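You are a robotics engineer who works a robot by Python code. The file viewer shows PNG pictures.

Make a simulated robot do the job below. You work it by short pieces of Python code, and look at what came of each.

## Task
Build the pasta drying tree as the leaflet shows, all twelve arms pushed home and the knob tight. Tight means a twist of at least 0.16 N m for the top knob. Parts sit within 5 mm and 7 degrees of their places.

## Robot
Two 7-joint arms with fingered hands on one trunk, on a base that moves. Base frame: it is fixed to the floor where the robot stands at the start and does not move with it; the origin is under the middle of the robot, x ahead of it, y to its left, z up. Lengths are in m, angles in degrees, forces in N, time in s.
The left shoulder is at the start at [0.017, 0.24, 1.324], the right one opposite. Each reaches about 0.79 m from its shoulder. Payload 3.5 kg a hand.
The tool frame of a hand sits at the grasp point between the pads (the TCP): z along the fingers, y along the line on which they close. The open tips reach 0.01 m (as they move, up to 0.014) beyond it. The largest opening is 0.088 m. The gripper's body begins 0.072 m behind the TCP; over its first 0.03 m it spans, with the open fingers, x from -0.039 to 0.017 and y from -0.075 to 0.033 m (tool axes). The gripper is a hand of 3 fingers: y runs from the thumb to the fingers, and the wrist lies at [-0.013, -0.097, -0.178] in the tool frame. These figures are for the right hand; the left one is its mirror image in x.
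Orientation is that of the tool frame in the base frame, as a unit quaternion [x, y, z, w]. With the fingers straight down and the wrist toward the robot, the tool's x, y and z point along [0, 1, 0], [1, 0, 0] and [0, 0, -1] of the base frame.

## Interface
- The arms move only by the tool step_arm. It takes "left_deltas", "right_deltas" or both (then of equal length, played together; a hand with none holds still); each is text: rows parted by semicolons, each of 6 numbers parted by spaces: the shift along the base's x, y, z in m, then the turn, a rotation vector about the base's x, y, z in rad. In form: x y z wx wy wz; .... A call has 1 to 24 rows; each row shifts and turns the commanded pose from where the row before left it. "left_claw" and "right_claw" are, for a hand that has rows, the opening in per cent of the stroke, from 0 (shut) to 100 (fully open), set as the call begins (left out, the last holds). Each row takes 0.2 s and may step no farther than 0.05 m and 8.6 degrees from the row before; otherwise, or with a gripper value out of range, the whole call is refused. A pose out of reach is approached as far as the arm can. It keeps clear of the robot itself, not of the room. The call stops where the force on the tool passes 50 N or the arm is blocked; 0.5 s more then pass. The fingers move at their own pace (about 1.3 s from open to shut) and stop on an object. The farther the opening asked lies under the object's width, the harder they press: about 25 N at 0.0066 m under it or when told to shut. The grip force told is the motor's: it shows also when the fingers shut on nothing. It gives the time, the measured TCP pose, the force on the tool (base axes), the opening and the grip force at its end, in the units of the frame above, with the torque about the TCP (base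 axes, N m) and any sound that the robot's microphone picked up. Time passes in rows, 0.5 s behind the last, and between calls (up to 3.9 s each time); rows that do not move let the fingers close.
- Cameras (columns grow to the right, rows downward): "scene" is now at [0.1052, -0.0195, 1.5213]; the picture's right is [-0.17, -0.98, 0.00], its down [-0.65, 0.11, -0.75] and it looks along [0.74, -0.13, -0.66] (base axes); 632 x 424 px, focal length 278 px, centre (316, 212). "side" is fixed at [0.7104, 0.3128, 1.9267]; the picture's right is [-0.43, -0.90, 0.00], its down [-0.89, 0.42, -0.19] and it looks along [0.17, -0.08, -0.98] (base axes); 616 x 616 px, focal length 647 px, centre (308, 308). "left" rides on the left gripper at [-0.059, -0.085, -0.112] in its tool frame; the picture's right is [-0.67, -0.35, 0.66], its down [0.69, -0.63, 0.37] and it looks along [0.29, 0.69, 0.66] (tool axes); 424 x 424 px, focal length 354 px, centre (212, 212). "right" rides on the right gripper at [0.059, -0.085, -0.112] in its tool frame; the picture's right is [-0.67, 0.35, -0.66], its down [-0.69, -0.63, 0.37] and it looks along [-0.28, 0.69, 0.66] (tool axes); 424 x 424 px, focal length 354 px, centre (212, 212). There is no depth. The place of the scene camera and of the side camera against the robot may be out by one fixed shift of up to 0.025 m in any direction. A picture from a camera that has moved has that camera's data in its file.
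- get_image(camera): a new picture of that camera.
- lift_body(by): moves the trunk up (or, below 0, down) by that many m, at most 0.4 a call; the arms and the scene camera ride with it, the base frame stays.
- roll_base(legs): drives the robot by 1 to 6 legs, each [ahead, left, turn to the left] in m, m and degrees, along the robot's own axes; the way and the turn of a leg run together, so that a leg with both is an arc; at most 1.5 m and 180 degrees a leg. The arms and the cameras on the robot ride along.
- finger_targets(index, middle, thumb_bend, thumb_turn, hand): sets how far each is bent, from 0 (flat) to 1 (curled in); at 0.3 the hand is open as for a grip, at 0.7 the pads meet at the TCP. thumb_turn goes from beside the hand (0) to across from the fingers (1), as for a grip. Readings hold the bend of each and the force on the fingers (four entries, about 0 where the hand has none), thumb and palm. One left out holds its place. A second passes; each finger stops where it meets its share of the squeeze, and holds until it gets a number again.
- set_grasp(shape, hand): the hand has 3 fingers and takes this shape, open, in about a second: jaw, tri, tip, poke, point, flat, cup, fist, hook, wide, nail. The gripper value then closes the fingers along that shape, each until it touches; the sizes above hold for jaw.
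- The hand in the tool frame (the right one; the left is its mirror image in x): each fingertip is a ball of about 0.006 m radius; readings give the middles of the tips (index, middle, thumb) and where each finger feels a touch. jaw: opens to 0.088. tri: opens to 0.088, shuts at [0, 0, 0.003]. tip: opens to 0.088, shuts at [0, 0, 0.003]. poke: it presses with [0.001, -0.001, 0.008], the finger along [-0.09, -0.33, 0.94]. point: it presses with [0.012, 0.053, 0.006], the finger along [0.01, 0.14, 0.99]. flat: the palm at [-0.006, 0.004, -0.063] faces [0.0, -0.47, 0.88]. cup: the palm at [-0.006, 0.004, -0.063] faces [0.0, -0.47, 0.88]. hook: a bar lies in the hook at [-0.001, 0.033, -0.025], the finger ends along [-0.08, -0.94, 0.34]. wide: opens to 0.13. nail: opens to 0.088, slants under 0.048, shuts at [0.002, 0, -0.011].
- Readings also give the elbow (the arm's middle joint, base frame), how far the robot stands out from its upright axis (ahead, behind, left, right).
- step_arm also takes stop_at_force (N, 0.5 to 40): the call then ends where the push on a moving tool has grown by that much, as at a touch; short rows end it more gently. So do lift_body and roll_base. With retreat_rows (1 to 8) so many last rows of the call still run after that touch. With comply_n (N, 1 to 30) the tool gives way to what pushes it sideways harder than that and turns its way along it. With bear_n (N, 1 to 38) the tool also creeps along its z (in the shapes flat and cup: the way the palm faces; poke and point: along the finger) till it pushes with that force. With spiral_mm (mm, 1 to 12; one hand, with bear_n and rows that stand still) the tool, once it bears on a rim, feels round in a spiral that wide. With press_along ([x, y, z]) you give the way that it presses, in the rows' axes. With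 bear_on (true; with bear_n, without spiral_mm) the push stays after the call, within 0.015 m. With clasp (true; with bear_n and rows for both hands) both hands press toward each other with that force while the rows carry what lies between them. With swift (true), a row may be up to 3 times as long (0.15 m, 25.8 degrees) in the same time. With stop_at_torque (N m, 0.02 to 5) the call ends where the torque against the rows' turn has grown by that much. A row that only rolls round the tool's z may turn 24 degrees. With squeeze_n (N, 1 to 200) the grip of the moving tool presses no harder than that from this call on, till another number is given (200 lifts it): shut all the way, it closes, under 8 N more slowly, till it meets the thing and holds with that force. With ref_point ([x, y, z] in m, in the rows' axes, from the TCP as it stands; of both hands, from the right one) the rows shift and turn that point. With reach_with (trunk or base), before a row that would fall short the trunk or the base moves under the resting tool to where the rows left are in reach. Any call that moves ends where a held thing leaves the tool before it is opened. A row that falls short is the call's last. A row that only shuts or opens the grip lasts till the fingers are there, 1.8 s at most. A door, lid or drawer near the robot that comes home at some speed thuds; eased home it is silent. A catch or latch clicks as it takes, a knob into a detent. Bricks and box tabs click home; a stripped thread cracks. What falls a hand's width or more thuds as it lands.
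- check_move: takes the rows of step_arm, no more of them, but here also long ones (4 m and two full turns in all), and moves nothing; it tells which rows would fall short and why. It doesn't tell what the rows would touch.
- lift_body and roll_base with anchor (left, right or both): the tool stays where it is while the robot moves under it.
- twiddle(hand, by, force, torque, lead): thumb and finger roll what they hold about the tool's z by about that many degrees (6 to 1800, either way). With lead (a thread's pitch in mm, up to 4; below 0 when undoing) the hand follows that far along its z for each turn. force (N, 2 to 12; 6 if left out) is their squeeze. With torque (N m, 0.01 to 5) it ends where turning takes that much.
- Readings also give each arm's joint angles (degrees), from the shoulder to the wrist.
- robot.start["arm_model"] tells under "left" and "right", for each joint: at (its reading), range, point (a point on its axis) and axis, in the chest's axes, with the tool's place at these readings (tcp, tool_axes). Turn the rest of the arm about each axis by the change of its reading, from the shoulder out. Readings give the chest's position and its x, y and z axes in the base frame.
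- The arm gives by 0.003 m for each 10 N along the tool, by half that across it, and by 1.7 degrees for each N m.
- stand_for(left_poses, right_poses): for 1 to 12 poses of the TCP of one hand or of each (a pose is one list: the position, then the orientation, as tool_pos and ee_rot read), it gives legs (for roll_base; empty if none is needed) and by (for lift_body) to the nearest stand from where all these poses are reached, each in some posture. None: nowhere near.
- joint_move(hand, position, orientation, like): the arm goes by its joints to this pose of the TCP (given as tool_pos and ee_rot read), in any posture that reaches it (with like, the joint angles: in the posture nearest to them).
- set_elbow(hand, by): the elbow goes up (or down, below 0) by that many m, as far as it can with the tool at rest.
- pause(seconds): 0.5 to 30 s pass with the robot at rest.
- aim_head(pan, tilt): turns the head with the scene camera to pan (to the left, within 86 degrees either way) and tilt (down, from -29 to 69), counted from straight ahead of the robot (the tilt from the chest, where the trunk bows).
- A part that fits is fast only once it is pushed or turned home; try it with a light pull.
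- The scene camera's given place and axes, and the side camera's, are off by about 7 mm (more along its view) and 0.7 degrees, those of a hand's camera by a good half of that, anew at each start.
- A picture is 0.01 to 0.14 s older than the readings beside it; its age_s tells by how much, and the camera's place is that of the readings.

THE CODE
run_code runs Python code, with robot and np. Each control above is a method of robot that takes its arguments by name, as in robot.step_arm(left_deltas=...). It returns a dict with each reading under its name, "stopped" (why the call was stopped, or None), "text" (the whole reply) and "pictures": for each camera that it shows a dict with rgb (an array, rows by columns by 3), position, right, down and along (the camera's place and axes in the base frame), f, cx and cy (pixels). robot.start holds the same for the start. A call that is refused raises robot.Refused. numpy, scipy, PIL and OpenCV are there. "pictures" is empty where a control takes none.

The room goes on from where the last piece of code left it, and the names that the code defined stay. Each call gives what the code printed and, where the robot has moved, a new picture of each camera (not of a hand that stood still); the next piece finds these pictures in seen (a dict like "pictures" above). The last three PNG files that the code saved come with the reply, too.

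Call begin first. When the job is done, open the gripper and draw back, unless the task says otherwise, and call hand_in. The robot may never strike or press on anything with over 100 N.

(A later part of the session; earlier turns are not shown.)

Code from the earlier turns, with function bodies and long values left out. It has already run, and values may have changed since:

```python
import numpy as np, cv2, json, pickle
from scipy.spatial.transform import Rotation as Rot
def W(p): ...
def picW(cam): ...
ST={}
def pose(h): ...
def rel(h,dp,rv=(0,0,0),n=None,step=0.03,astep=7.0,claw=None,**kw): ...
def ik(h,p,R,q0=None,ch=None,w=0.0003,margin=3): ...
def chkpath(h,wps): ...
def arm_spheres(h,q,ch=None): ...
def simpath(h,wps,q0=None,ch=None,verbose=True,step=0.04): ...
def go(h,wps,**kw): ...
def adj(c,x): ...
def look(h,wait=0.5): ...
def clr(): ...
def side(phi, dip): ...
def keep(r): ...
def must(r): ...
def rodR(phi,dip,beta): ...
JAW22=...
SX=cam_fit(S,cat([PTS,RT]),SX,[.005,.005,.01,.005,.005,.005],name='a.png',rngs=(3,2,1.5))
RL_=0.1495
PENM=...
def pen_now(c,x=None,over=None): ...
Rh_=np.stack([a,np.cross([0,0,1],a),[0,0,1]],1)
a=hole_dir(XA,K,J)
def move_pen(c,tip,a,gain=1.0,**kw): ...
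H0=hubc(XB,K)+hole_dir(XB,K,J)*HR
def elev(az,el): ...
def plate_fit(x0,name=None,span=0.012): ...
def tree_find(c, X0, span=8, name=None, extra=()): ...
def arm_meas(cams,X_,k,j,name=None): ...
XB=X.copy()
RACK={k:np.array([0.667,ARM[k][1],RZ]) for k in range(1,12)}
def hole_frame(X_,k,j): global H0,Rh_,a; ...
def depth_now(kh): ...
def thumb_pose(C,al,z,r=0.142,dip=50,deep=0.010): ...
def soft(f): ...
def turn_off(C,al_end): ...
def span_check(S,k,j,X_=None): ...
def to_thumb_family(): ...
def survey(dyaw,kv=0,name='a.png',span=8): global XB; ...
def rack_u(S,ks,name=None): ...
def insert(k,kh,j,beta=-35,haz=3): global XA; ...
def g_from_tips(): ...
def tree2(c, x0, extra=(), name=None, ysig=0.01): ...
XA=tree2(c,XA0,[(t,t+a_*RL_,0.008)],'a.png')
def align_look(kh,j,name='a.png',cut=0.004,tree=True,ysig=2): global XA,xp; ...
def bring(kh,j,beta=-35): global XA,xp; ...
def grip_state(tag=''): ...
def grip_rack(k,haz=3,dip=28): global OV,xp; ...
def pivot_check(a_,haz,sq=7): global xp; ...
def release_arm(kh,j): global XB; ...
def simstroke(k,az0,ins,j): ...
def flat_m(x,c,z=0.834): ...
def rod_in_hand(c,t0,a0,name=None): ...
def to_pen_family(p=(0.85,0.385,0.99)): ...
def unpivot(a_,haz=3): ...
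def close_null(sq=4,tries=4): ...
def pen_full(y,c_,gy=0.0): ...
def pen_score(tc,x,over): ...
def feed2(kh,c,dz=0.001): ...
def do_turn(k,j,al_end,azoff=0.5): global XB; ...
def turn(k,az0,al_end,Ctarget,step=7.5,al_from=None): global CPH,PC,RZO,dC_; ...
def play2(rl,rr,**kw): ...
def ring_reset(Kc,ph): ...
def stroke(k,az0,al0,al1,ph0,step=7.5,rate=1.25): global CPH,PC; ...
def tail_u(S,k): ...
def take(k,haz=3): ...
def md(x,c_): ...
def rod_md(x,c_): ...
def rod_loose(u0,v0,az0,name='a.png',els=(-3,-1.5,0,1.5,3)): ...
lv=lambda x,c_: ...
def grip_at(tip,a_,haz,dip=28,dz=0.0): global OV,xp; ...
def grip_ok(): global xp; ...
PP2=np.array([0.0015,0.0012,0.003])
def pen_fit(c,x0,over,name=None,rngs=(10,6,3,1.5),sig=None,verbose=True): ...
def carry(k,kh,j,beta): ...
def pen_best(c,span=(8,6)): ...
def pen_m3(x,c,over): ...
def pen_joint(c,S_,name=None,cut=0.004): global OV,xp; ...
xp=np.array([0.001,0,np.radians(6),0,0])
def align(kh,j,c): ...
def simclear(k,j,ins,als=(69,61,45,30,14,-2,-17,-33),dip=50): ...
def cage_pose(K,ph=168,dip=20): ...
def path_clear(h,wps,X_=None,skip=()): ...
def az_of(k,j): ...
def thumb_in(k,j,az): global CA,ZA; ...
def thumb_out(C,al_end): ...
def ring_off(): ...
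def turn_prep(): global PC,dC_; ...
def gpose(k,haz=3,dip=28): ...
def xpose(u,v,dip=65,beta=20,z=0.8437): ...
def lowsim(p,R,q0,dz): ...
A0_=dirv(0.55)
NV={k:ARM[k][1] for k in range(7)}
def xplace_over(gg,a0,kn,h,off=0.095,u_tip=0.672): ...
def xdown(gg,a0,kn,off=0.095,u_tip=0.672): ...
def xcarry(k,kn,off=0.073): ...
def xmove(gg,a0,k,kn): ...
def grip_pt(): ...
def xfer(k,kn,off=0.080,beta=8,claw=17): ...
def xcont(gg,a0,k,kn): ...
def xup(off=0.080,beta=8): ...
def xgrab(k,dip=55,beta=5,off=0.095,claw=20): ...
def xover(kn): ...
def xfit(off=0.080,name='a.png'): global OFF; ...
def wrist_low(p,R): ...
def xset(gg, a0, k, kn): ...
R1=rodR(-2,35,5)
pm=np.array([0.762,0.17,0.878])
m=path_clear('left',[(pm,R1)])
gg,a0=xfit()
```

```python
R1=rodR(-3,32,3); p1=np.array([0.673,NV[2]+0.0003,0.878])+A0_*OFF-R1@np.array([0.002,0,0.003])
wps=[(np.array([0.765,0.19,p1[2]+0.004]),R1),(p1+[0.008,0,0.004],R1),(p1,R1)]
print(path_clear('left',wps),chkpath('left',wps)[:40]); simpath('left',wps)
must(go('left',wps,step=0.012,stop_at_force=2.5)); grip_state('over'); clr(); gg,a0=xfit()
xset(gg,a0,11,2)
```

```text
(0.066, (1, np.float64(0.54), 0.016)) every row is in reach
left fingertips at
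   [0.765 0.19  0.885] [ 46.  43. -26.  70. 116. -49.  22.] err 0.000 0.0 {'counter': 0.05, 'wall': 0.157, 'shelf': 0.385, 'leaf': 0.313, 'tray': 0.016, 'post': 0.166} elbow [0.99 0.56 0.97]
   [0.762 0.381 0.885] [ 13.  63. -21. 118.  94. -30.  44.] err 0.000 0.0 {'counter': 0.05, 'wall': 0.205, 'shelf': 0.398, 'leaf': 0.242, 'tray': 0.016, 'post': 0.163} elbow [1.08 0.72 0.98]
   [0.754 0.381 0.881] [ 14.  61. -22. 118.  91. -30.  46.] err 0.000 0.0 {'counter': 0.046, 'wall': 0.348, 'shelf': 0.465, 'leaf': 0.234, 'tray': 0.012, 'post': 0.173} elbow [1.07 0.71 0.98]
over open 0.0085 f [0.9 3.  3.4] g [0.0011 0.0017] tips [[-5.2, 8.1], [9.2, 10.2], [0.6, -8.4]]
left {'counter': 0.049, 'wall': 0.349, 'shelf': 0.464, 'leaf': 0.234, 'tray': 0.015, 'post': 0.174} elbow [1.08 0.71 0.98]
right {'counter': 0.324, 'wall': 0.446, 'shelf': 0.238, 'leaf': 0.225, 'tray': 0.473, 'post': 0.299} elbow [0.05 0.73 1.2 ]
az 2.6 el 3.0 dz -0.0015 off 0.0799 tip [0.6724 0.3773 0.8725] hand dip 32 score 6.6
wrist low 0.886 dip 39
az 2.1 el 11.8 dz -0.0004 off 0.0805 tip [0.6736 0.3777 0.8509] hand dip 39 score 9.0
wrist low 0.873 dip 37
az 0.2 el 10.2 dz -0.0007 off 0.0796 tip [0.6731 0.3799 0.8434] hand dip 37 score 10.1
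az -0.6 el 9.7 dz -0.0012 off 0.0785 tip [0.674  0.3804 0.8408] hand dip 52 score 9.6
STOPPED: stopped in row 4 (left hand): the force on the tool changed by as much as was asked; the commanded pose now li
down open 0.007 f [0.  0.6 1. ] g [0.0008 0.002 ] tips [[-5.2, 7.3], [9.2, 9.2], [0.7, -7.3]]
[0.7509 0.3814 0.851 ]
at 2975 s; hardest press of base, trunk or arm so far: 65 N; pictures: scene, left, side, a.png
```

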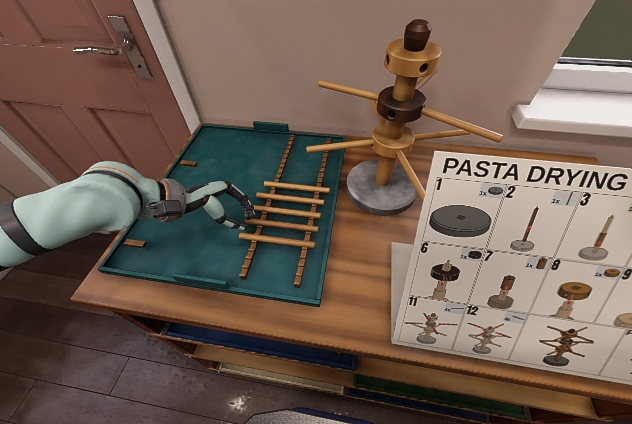

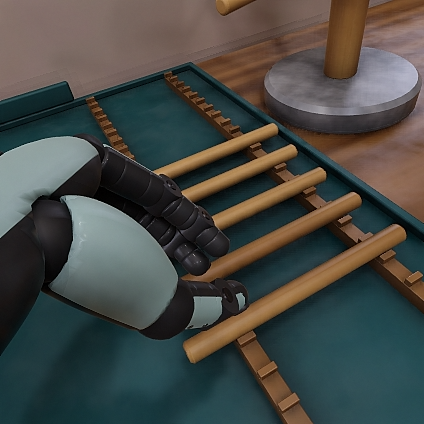

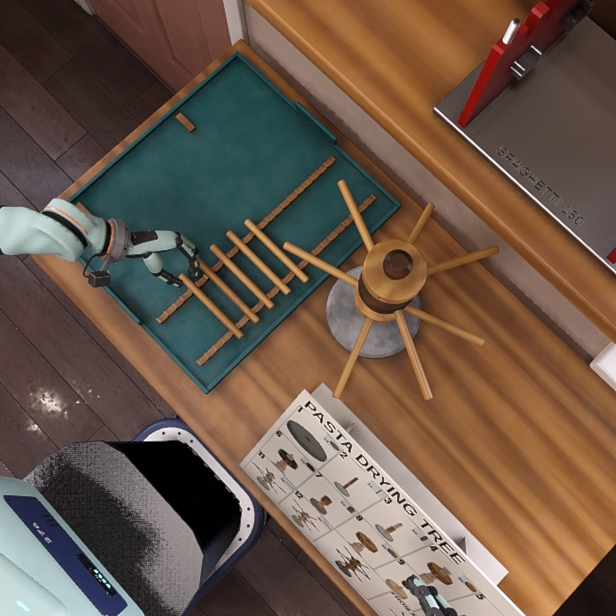

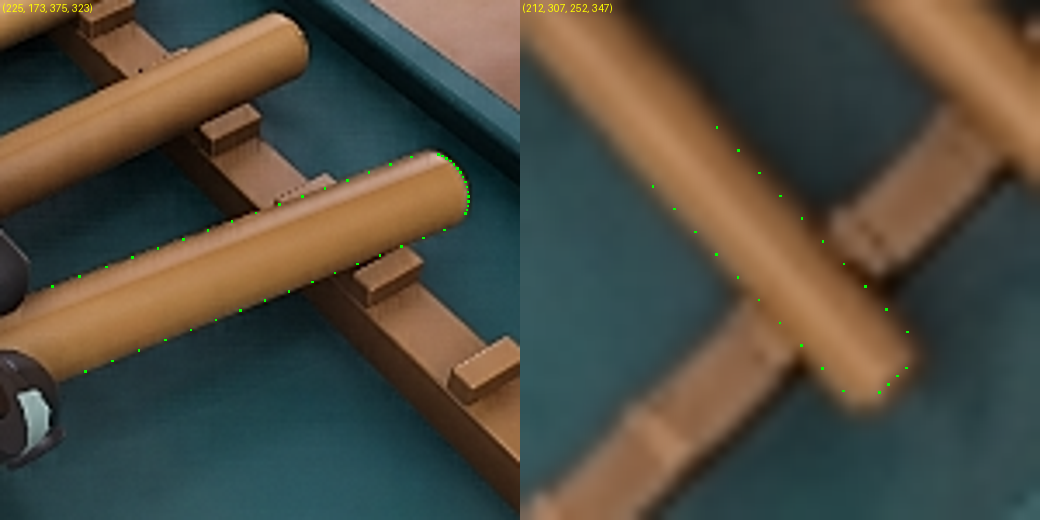

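```python
must(go('left',[(np.array([0.86,0.37,0.92]),side(3,35))],claw=21,stop_at_force=3))
must(keep(robot.lift_body(by=float(1.2235-ST['chest position'][2])))); print(W(ST['chest position']),ST['trunk travel left (down, up)'],pose('left')[0],ST['left_joint angles']); clr()
S=adj(picW('side'),SX); S['far']=True; S.pop('mask',None)
o=rack_u(S,sorted(RACK)); print(o, {k:tail_u(S,k) for k in sorted(RACK)})
for j_ in (0,1): span_check(S,0,j_)
span_check(S,1,1); arm_meas([S],XB,1,0); print(plate_fit(XB[:2]))
```

```text
[0.5799 0.8386 1.2262] [-0.301, 0.154] [0.862  0.3701 1.0099] [9.4, 71.0, -14.3, 107.8, 114.8, -36.9, 35.3]
left {'counter': 0.174, 'wall': 0.341, 'shelf': 0.354, 'leaf': 0.331, 'tray': 0.14, 'post': 0.276} elbow [1.1  0.75 1.12]
right {'counter': 0.424, 'wall': 0.445, 'shelf': 0.225, 'leaf': 0.311, 'tray': 0.547, 'post': 0.357} elbow [0.05 0.76 1.31]
{2: array([0.6724, 0.3802]), 3: array([0.6726, 0.3435]), 4: array([0.673 , 0.3094]), 5: array([0.6716, 0.2729]), 6: array([0.6654, 0.2369])} {2: array([0.6709, 0.3808]), 3: array([0.6711, 0.3436]), 4: array([0.6718, 0.3095]), 5: array([0.6703, 0.273 ]), 6: array([0.6637, 0.2371])}
arm 0 0 az-hole -4.4 el -2.4 r 0.1663
arm 0 2 az-hole -0.7 el -2.3 r 0.1660
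span 0 0: 0.3318
arm 0 1 az-hole -4.3 el -2.1 r 0.1664
arm 0 3 az-hole -1.0 el -2.3 r 0.1649
span 0 1: 0.3308
arm 1 1 az-hole 2.2 el -2.3 r 0.1647
arm 1 3 az-hole -2.0 el -2.2 r 0.1643
span 1 1: 0.3285
arm 1 0 az-hole -1.8 el -2.3 r 0.1643
[0.5516 0.1921]
at 2980 s; hardest press of base, trunk or arm so far: 65 N; pictures: scene, right, left, side
```

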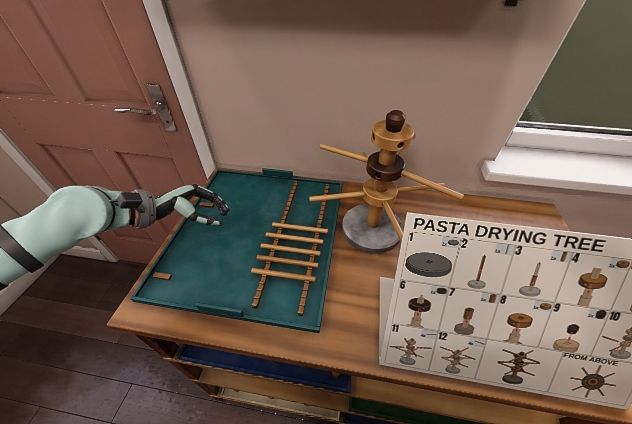

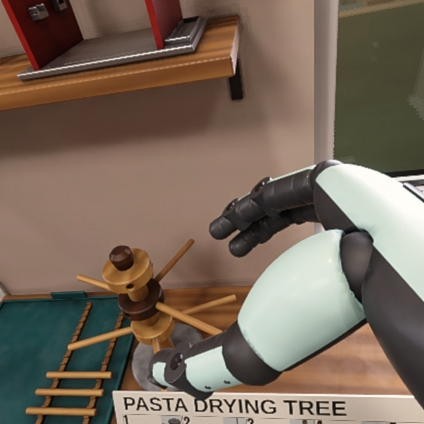

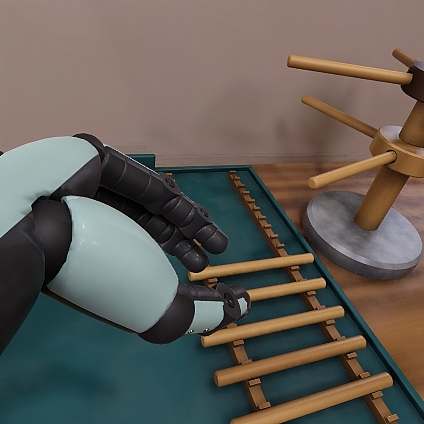

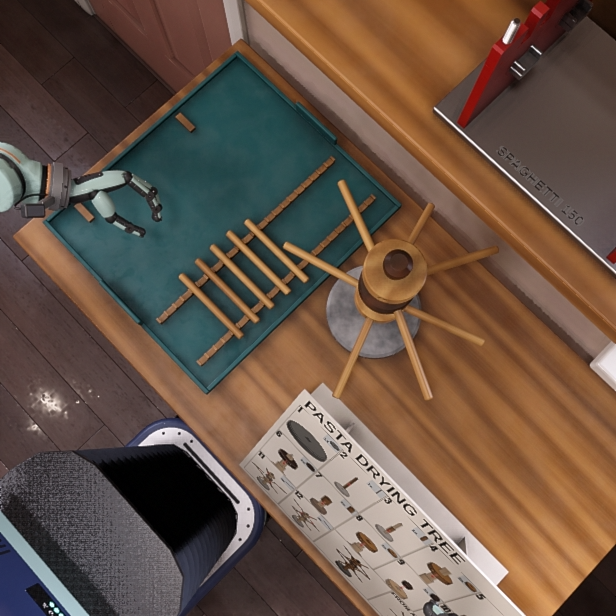

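```python
for k in o: RACK[k]=np.array([o[k][0],0.5*(o[k][1]+NV[k]),0.8437])
def take(k,haz=3,tries=4):
    global PP2
    for i in range(tries):
        a_=grip_rack(k,haz); pivot_check(a_,haz)
        if grip_ok(): return True
        f=ST['left_finger forces']; err=xp[0]+0.001
        if abs(err)<0.0015: err=0.002*np.sign(1.4-f[0]/max(f[1],0.1))
        PP2=PP2-[float(np.clip(0.25*err,-0.0008,0.0008)),0,0]; print('regrip with',PP2)
        unpivot(a_,haz)
        must(rel('left',a_*0.024+[0,0,0.004],n=5,stop_at_force=2.5,claw=21)); must(rel('left',[0.005,0,0.015],n=2,stop_at_force=2.5))
        S=adj(picW('side'),SX); S['far']=True; S.pop('mask',None); o=rack_u(S,[k])[k]; o2=tail_u(S,k); print(o,o2)
        assert abs(o[1]-NV[k])<0.003 and abs(o2[1]-NV[k])<0.003 and abs(o[0]-o2[0]-0.0014)<0.002
        RACK[k][0]=o[0]
    return False
PP2=np.array([0.0012,0.0012,0.003])
to_pen_family()
ok=take(2); print(ok)
```

```text
[  3.8  63.6 -10.9 107.4 119.8 -36.7  27.4] -> [ 13.  78. -31. 107. 149. -21.  -0.] 7.716477154022538e-06 0.0107124959495823
already
cam dv 0.0021
close F(tool) [ 0.2  0.4 -0.1] z 0.8459 open 0.0062 f [3.5 0.7 3.7] g [-0.0003  0.0002] tips [[-5.4, 8.7], [9.0, 8.5], [-0.3, -10.6]]
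pivot open 0.0059 f [3.4 0.5 3.7] g [-0.0007  0.0007] tips [[-5.3, 8.0], [9.1, 6.6], [0.0, -9.0]]
7N open 0.0057 f [5.7 0.8 6.4] g [-0.0006  0.0008] tips [[-5.3, 8.0], [9.3, 6.7], [0.0, -9.0]]
wait open 0.0057 f [5.7 1.  6.5] g [-0.0006  0.0008] tips [[-5.3, 8.0], [9.3, 6.7], [0.0, -9.0]]
pen: g [-0.003  0.   ] ang [-8.43 -3.62] open 0.0057 [5.7, 1.0, 0.1, 0.1, 6.5, 0.1]
gx -0.0030 ang [-9.5 -5.2] ratio 5.70 open 0.0057 BAD
regrip with [0.0017 0.0012 0.003 ]
[0.6715 0.3806] [0.6699 0.3801]
cam dv 0.0007
close F(tool) [ 0.2 -0.2  0.2] z 0.8476 open 0.0033 f [1.6 2.7 3.8] g [-0.0004  0.0006] tips [[-5.1, 9.0], [10.4, 6.9], [0.7, -10.2]]
   shift [-0.0005 -0.0001  0.    ]
close F(tool) [-0.1  0.   0.2] z 0.8473 open 0.0084 f [1.8 1.7 2.4] g [ 0.     -0.0003] tips [[-5.7, 7.1], [9.0, 7.8], [-0.6, -10.7]]
   shift [0.0008 0.     0.    ]
close F(tool) [-0.5  0.  -0.1] z 0.8473 open 0.0058 f [1.5 1.7 2.8] g [ 0.0012 -0.0002] tips [[-4.7, 7.2], [9.7, 8.4], [-0.4, -10.4]]
   shift [0.001 0.    0.   ]
close F(tool) [-0.2 -0.   0.1] z 0.8468 open 0.0063 f [2.8 1.  3.4] g [-0.0004  0.0016] tips [[-6.3, 9.1], [9.9, 8.7], [0.1, -9.2]]
pivot open 0.0038 f [2.  2.3 3.4] g [0.0008 0.0008] tips [[-4.1, 8.0], [9.4, 8.3], [0.5, -8.9]]
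7N open 0.0051 f [3.8 4.3 5.4] g [0.001  0.0016] tips [[-5.4, 7.1], [9.6, 9.2], [0.6, -8.2]]
wait open 0.0051 f [3.8 4.3 5.2] g [0.001  0.0016] tips [[-5.4, 7.1], [9.6, 9.2], [0.6, -8.2]]
pen: g [-0.0007  0.    ] ang [-7.93 -1.53] open 0.0051 [3.8, 4.3, 0.0, 0.1, 5.2, 0.0]
gx -0.0006 ang [-7.9 -1.5] ratio 0.88 open 0.0051 OK
True
at 3035 s; hardest press of base, trunk or arm so far: 65 N; pictures: scene, left, side
```

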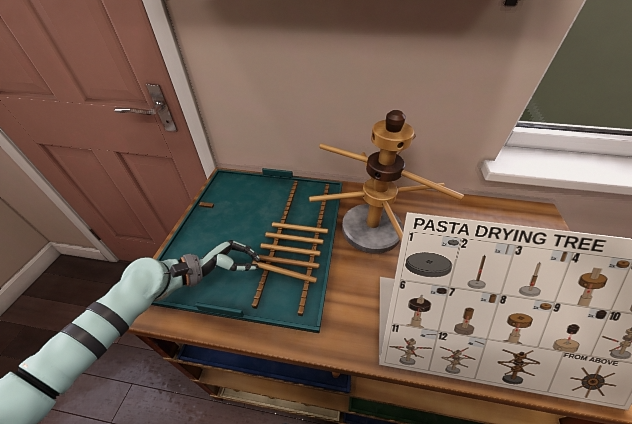

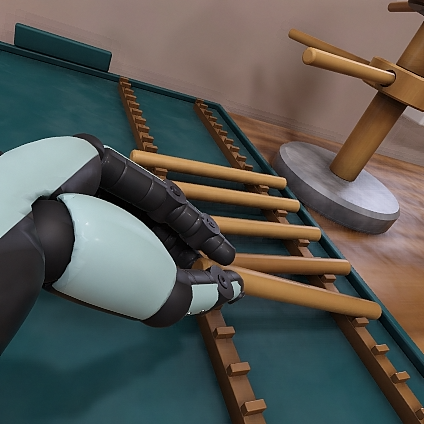

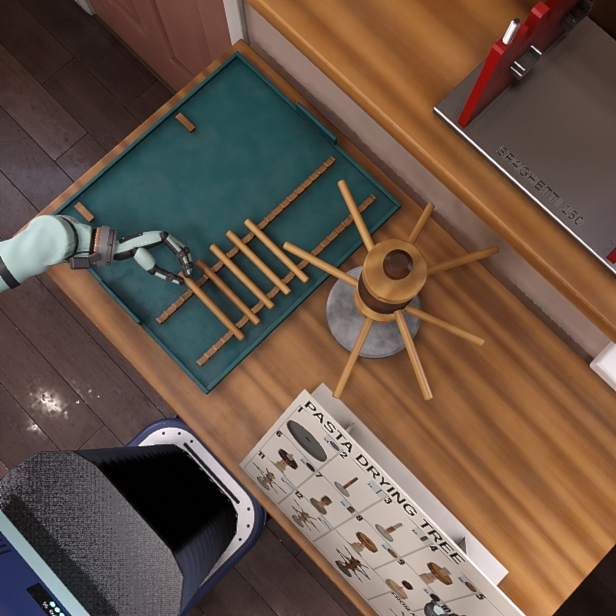

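```python
def align_look(kh,j,name='a.png',cut=0.004,tree=True,ysig=2):
    global xp,XA
    c=look('left'); xp=pen_best(c,span=(8,6)); t,a_,g=pen_now(c)
    if tree:
        c['mask']=PENM; c.pop('sm',None); XA=tree2(c,XA,[(t,t+a_*RL_,0.008)],name,ysig); hole_frame(XA,kh,j); print('tree',XA.round(4))
    t,a_=pen_joint(c,picW('side'),'b.png',cut=cut); return c,t,a_
c=carry(2,1,2,-35)
```

```text
lift open 0.0054 f [2.9 5.7 6.4] g [0.001  0.0018] tips [[-5.9, 7.0], [9.6, 9.8], [0.6, -8.2]]
gx -0.0005 ang [-6.5 -1.7] ratio 0.51 open 0.0054 BAD
hole az 66.5
pen: g [-0.0004  0.    ] ang [-6.14 -1.42] open 0.0054 [2.7, 5.7, 0.0, 0.0, 6.3, 0.1]
NOTE: left hand out of reach, approached as far as the arm can: row 1
[-2.3, 65.5, -22.6, 106.4, 165.2, -17.5, -24.3]
pen: g [-0.0004  0.    ] ang [ 0.19 -1.41] open 0.0054 [2.8, 5.9, 0.0, 0.1, 5.9, 0.0]
[18.8, 11.3, -48.5, 126.7, 103.1, 108.7, -43.6]
left {'counter': 0.132, 'wall': 0.398, 'shelf': 0.387, 'leaf': 0.074, 'tray': 0.134, 'post': 0.141} elbow [0.85 0.7  0.94]
right {'counter': 0.423, 'wall': 0.445, 'shelf': 0.225, 'leaf': 0.312, 'tray': 0.547, 'post': 0.358} elbow [0.05 0.76 1.31]
tree [   0.5528    0.1914   -0.0021    0.0098    0.0019 -426.9397]
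pen [0.0002 0.    ] [ 5.65 -1.93] OV 0.1407 | tip [ 0.0326  0.0118 -0.0085] axis [ 0.993 -0.107  0.057] [3.1, 6.8, 0.0, 0.1, 6.5, 0.0]
there open 0.0042 f [3.1 6.8 6.5] g [0.0014 0.0017] tips [[-5.4, 6.7], [9.6, 9.8], [0.2, -7.9]]
at 3057 s; hardest press of base, trunk or arm so far: 65 N; pictures: scene, left, side, a.png, b.png
```

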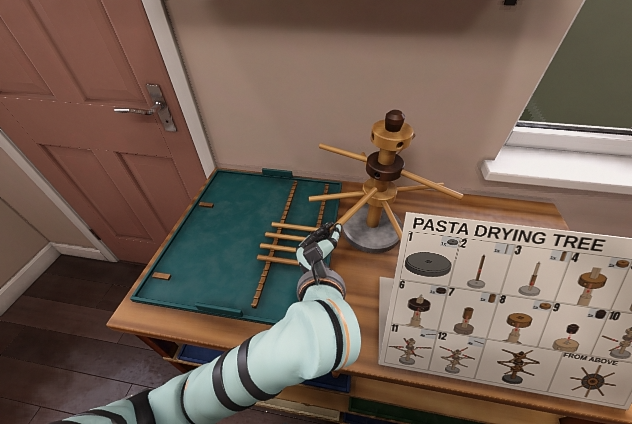

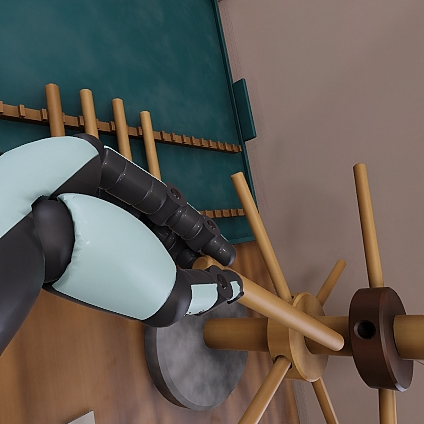

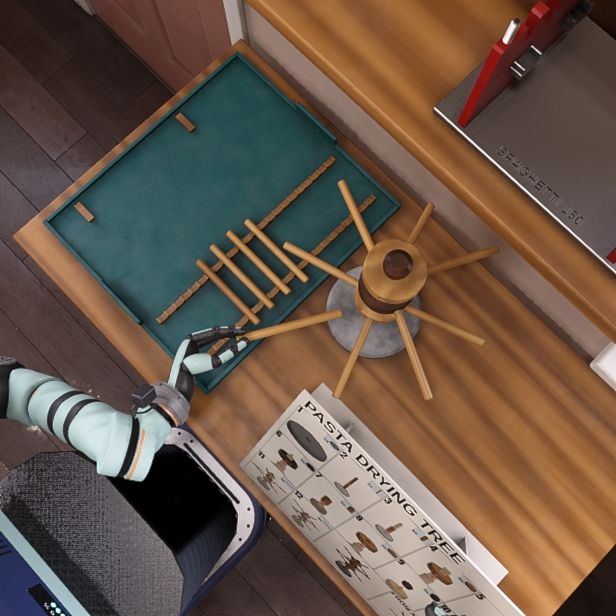

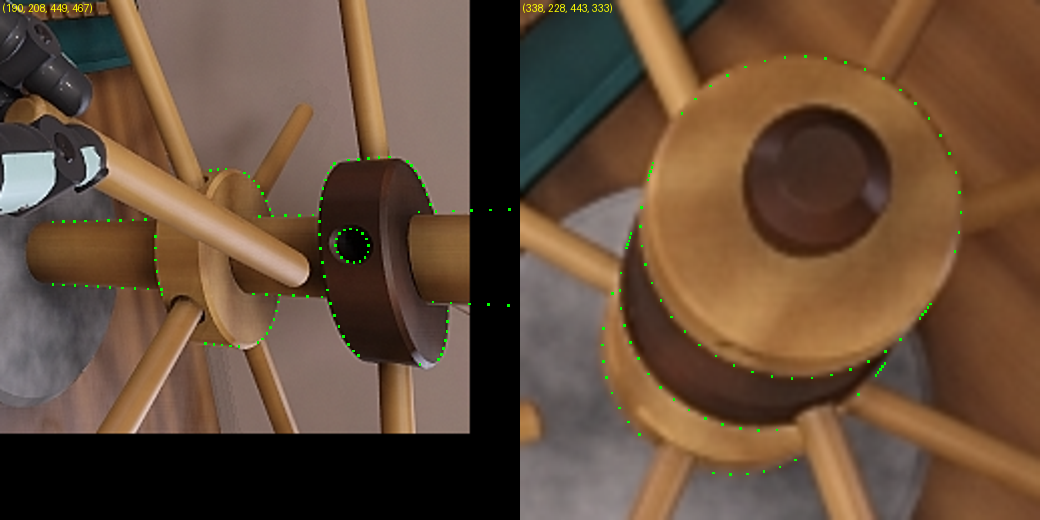

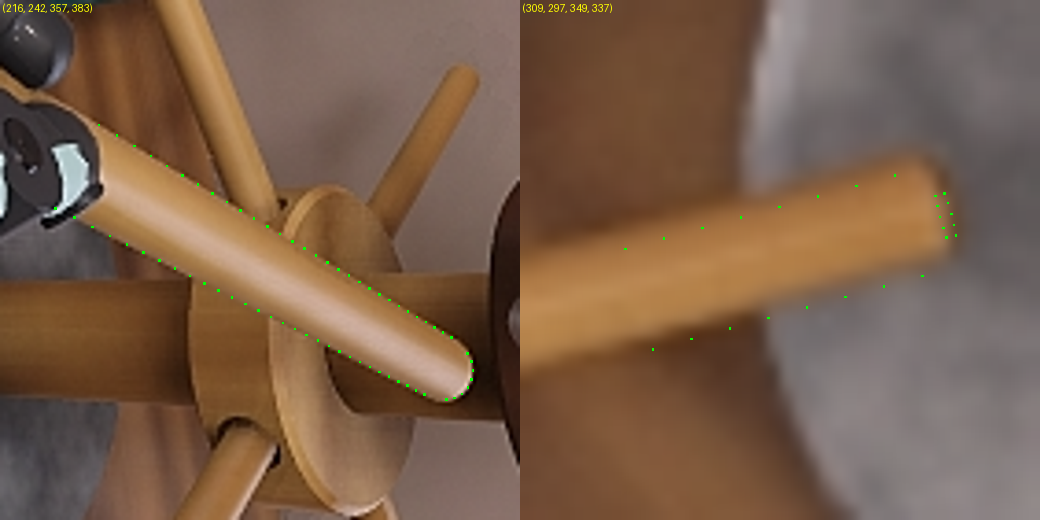

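```python
c=align(1,2,c); grip_state(); clr(); dep,sh,c=feed2(1,c,dz=0.0007)
```

```text
tree [   0.5532    0.1911   -0.0032    0.0071    0.0019 -426.9403]
pen [0.0002 0.    ] [ 3.15 -0.91] OV 0.1408 | tip [ 0.017  -0.0065  0.0025] axis [ 0.999  0.035 -0.02 ] [2.3, 5.9, 0.1, 0.1, 6.0, 0.0]
tree [   0.5527    0.1915   -0.002     0.0095    0.0035 -426.94  ]
pen [0.0001 0.    ] [ 3.13 -1.12] OV 0.1399 | tip [ 0.0118 -0.0004  0.0007] axis [ 1.     0.007 -0.009] [2.5, 5.9, 0.1, 0.0, 6.1, 0.1]
 open 0.0054 f [2.5 5.9 6.1] g [0.0021 0.0015] tips [[-5.1, 5.8], [10.4, 9.4], [0.2, -7.9]]
left {'counter': 0.113, 'wall': 0.383, 'shelf': 0.378, 'leaf': 0.059, 'tray': 0.131, 'post': 0.123} elbow [0.85 0.65 0.96]
right {'counter': 0.423, 'wall': 0.446, 'shelf': 0.226, 'leaf': 0.312, 'tray': 0.547, 'post': 0.358} elbow [0.05 0.76 1.31]
depth 0.0 hub shift [-7.8  0.9  0.1] F [0.6 0.4 0.9] [2.5, 5.4, 0.0, 0.0, 4.4, 0.1]
Traceback (most recent call last):
  File "code404", line 1, in <module>
    c=align(1,2,c); grip_state(); clr(); dep,sh,c=feed2(1,c,dz=0.0007)
                                                  ~~~~~^^^^^^^^^^^^^^^
  File "code337", line 4, in feed2
    assert not r['stopped'] and dep>0.0045, 'not entered'
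           ^^^^^^^^^^^^^^^^^^^^^^^^^^^^^^^
AssertionError: not entered
at 3065 s; hardest press of base, trunk or arm so far: 65 N; pictures: scene, left, side, a.png, b.png
```

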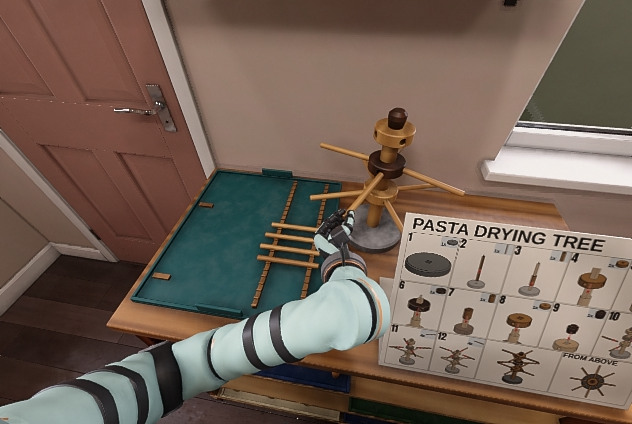

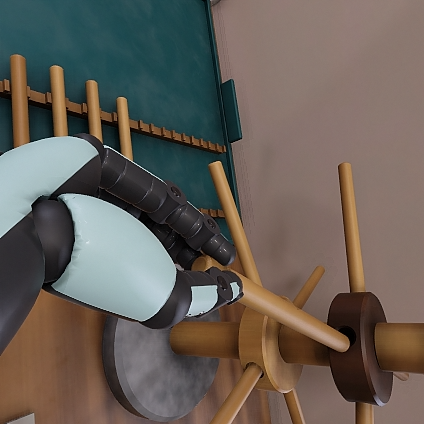

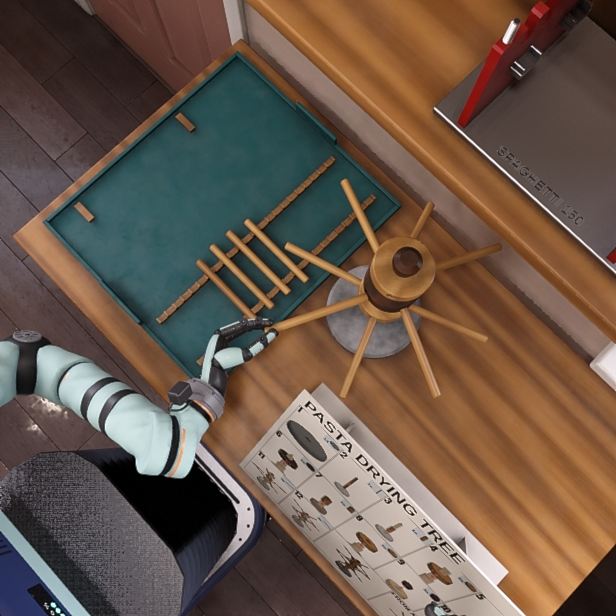

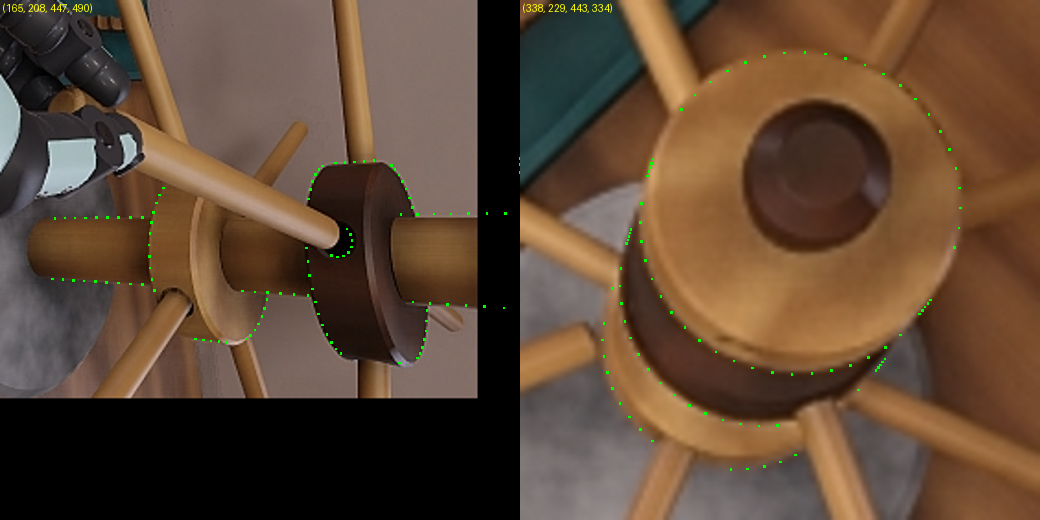

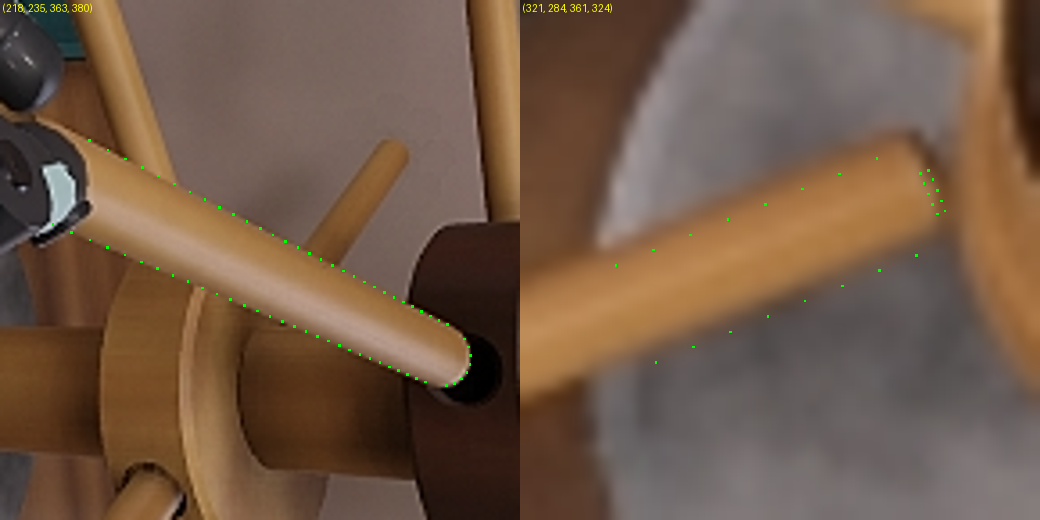

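```python
must(rel('left',a*0.017,n=8)); grip_state()
c,t,a_=align_look(1,2,ysig=0.01)
def align_close(kh,j,c,d=0.007,n=4):
    for i in range(n):
        must(move_pen(c,H0+a*d+[0,0,0.0005],a,n=8,stop_at_force=2)); c,t,a_=align_look(kh,j,ysig=0.01); e=Rh_.T@(t-H0)
        if np.hypot(e[1],e[2]-0.0005)<0.0012 and np.linalg.norm(np.cross(a_,a))<0.035: break
    return c
c=align_close(1,2,c); grip_state()
```

```text
open 0.0057 f [2.7 5.4 4.5] g [0.0021 0.001 ] tips [[-4.1, 6.9], [8.9, 9.9], [0.0, -8.2]]
tree [   0.5526    0.1909   -0.003     0.0063    0.0055 -426.939 ]
pen [-0.  0.] [ 6.59 -2.07] OV 0.1413 | tip [ 0.009   0.0063 -0.0036] axis [ 0.998 -0.048  0.043] [2.8, 4.6, 0.0, 0.1, 3.8, 0.0]
tree [   0.5523    0.1911   -0.0022    0.0052    0.0064 -426.9382]
pen [0.0002 0.    ] [ 5.78 -2.05] OV 0.1403 | tip [ 0.0076 -0.0009  0.0008] axis [ 1.     0.006 -0.006] [3.3, 5.7, 0.0, 0.0, 5.7, 0.0]
 open 0.0059 f [3.3 5.7 5.7] g [0.0027 0.0014] tips [[-4.1, 6.9], [10.8, 9.8], [-1.3, -7.1]]
at 3070 s; hardest press of base, trunk or arm so far: 65 N; pictures: scene, left, side, a.png, b.png
```

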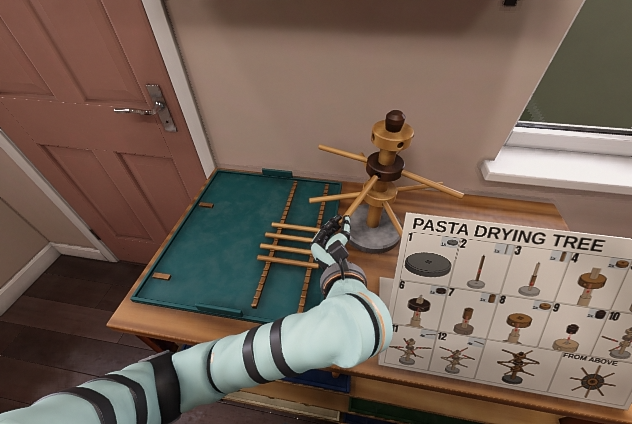

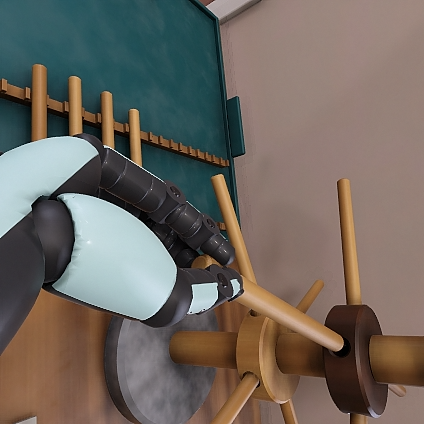

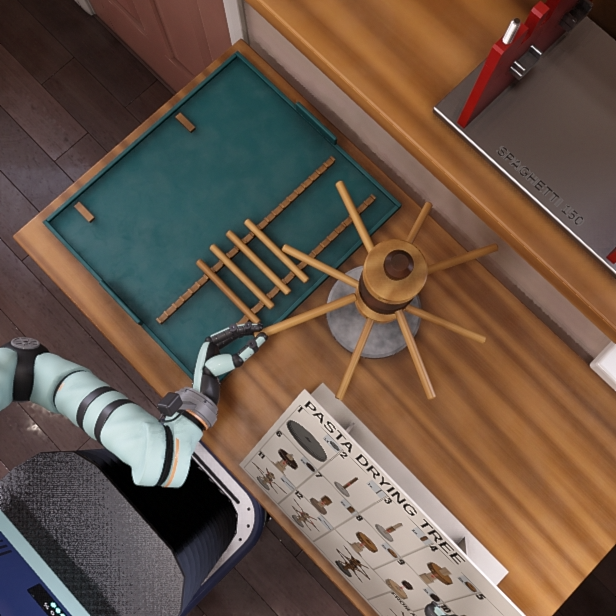

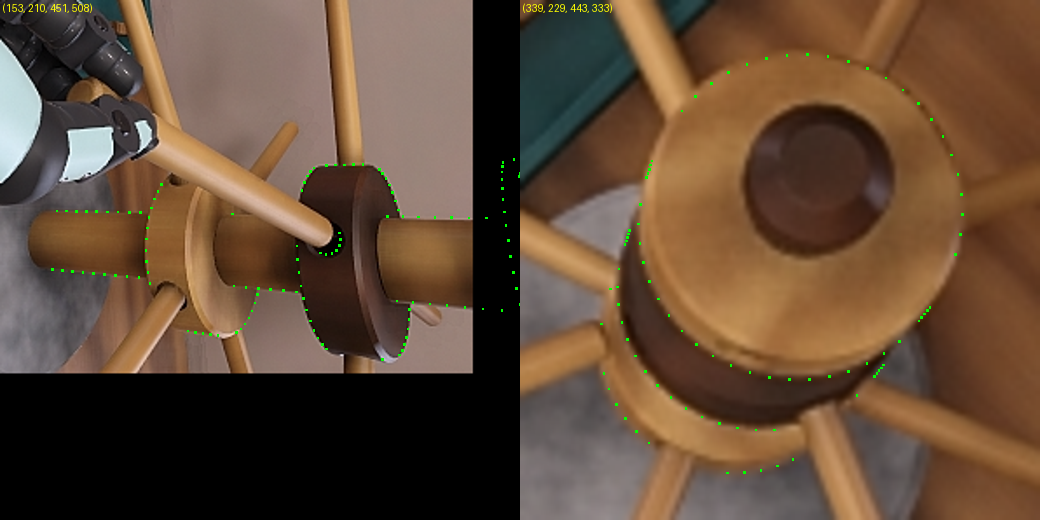

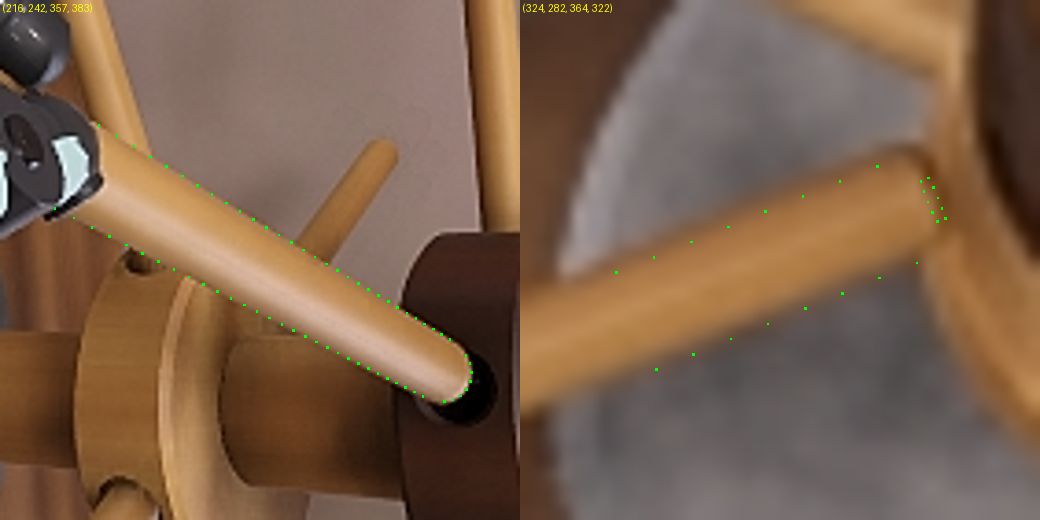

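```python
def feed3(kh,j):
    global xp
    c=look('left'); xp=pen_best(c,span=(4,3)); t,a_,g=pen_now(c); print('tip',(Rh_.T@(t-H0)).round(4))
    must(rel('left',H0+a*0.003+[0,0,0.0007]-t,n=2,stop_at_force=2))
    r=rel('left',-a*0.011,n=5,stop_at_force=1.8); dep,sh,c=depth_now(kh)
    assert not r['stopped'] and dep>0.0045, 'not entered'
    r=rel('left',-a*0.015,n=8,stop_at_force=1.8); dep,sh,c=depth_now(kh)
    for i in range(4):
        if sh[0]<-0.0065: break
        r=rel('left',-a*0.004,n=4,stop_at_force=2); dep,sh,c=depth_now(kh)
        if r['stopped']: break
    return dep,sh,c
dep,sh,c=feed3(1,2)
```

```text
tip [ 0.0076 -0.0029 -0.001 ]
depth 8.8 hub shift [0.  0.8 0. ] F [-0.4 -1.  -0.3] [2.8, 5.7, 0.0, 0.0, 5.4, 0.1]
depth 24.0 hub shift [-0.2  1.  -0.3] F [ 0.3  0.1 -0.5] [2.9, 5.8, 0.0, 0.0, 5.4, 0.1]
depth 24.4 hub shift [-3.8  0.8  0.1] F [0.7 0.5 0.7] [2.9, 5.6, 0.0, 0.0, 5.6, 0.0]
depth 24.8 hub shift [-6.7 -0.6  1.6] F [ 1.5 -0.7  1.2] [3.1, 5.2, 0.0, 0.0, 5.9, 0.1]
at 3079 s; hardest press of base, trunk or arm so far: 65 N; pictures: scene, left, side
```

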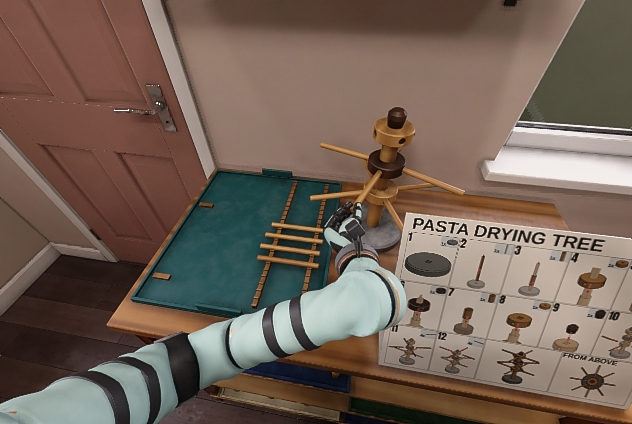

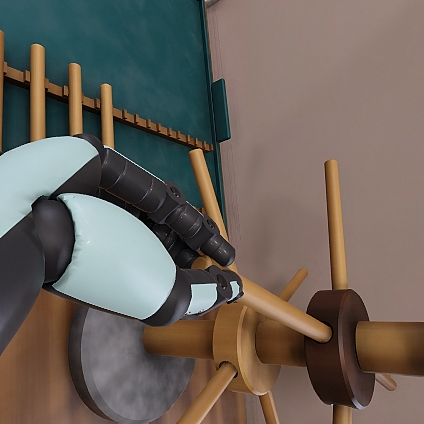

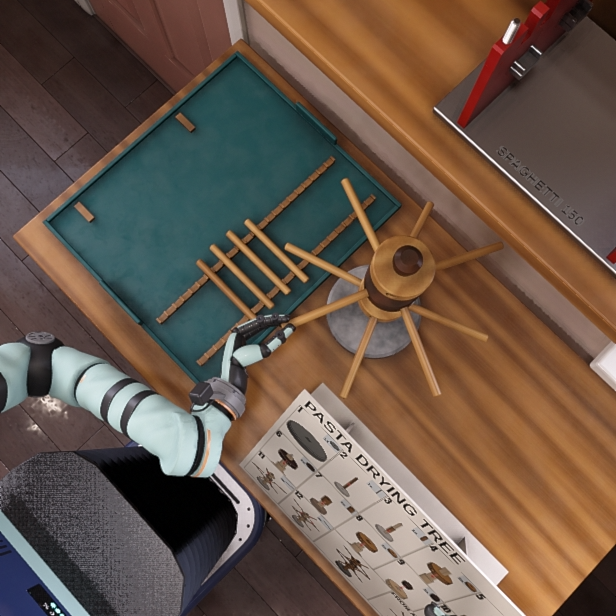

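```python
must(rel('left',a*(-sh[0]-0.0015),n=5))
c,S,x=release_arm(1,2); span_check(S,1,0); span_check(S,1,1)
```

```text
tree [   0.5526    0.1905   -0.0017    0.0035   -0.0042 -426.9382]
arm 1 2 az-hole 0.6 el -2.3 r 0.1646
arm 1 0 az-hole -2.3 el -2.3 r 0.1653
arm 1 2 az-hole 0.6 el -2.3 r 0.1646
span 1 0: 0.3296
arm 1 1 az-hole 1.2 el -2.5 r 0.1644
arm 1 3 az-hole -1.8 el -2.3 r 0.1648
span 1 1: 0.3287
at 3086 s; hardest press of base, trunk or arm so far: 65 N; pictures: scene, left, side, a.png, b.png
```

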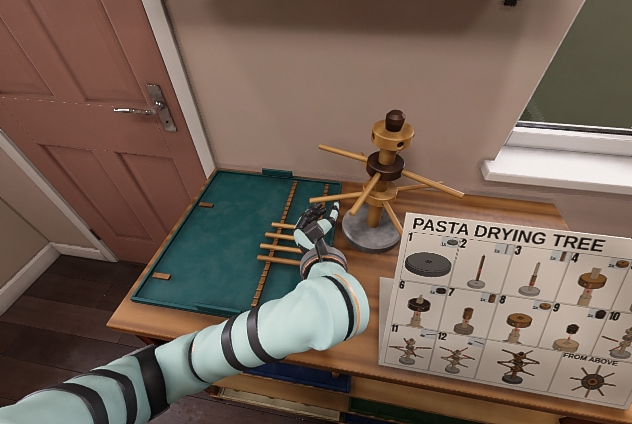

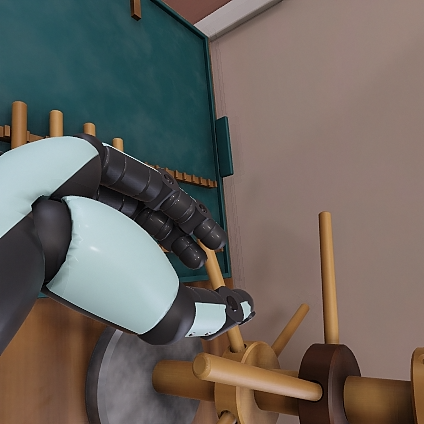

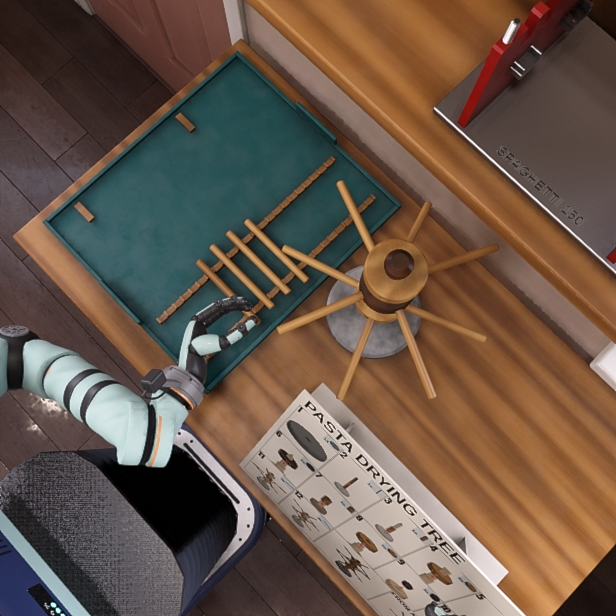

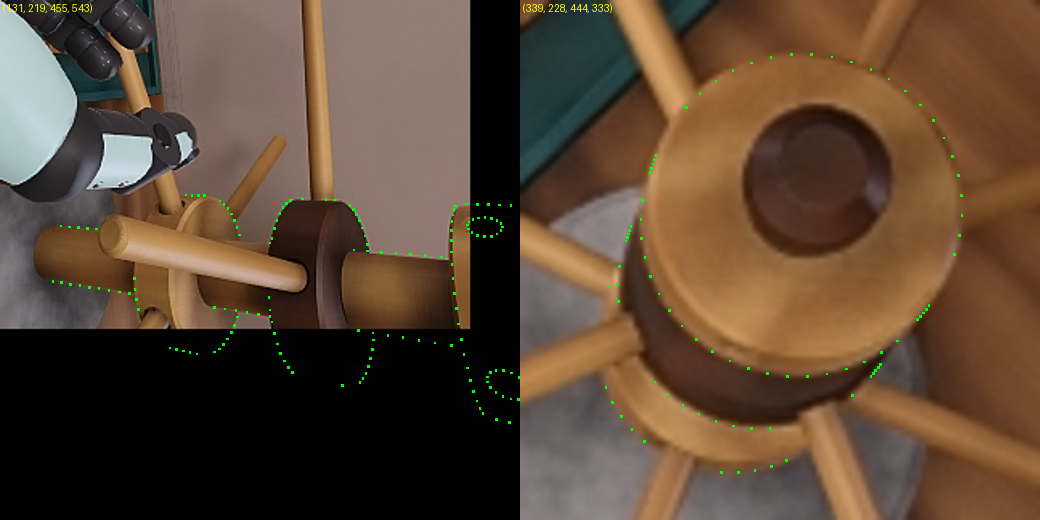

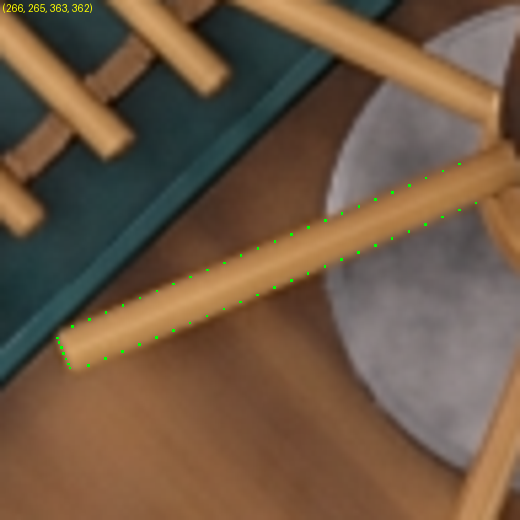

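```python
XB[3:5]=0
wps=[(np.array([0.76,0.40,1.07]),side(35,15)),(np.array([0.775,0.33,1.115]),side(10,12))]
print(path_clear('left',wps),chkpath('left',wps)[:50])
must(go('left',wps,claw=21,stop_at_force=3))
c=look('left'); c['mask']=JAW22
XB=tree_find(c,XB,span=8,name='a.png'); print(XB,az_of(2,1),ST['left_joint angles'])
```

```text
(0.052, (0, np.float64(0.1), 0.012)) every row is in reach
left fingertips at the last 
fit [   0.5529    0.1907   -0.0013   -0.0015   -0.0032 -426.895 ] sd [0.0005 0.0004 0.0003 0.0022 0.0019 0.4566] n 142 med|r| 0.20 inl 0.95
[   0.5529    0.1907   -0.0013   -0.0015   -0.0032 -426.895 ] 23.104836643645303 [36.2, 80.8, -44.4, 116.2, 157.9, -0.1, 4.4]
at 3096 s; hardest press of base, trunk or arm so far: 65 N; pictures: scene, left, side, a.png
```

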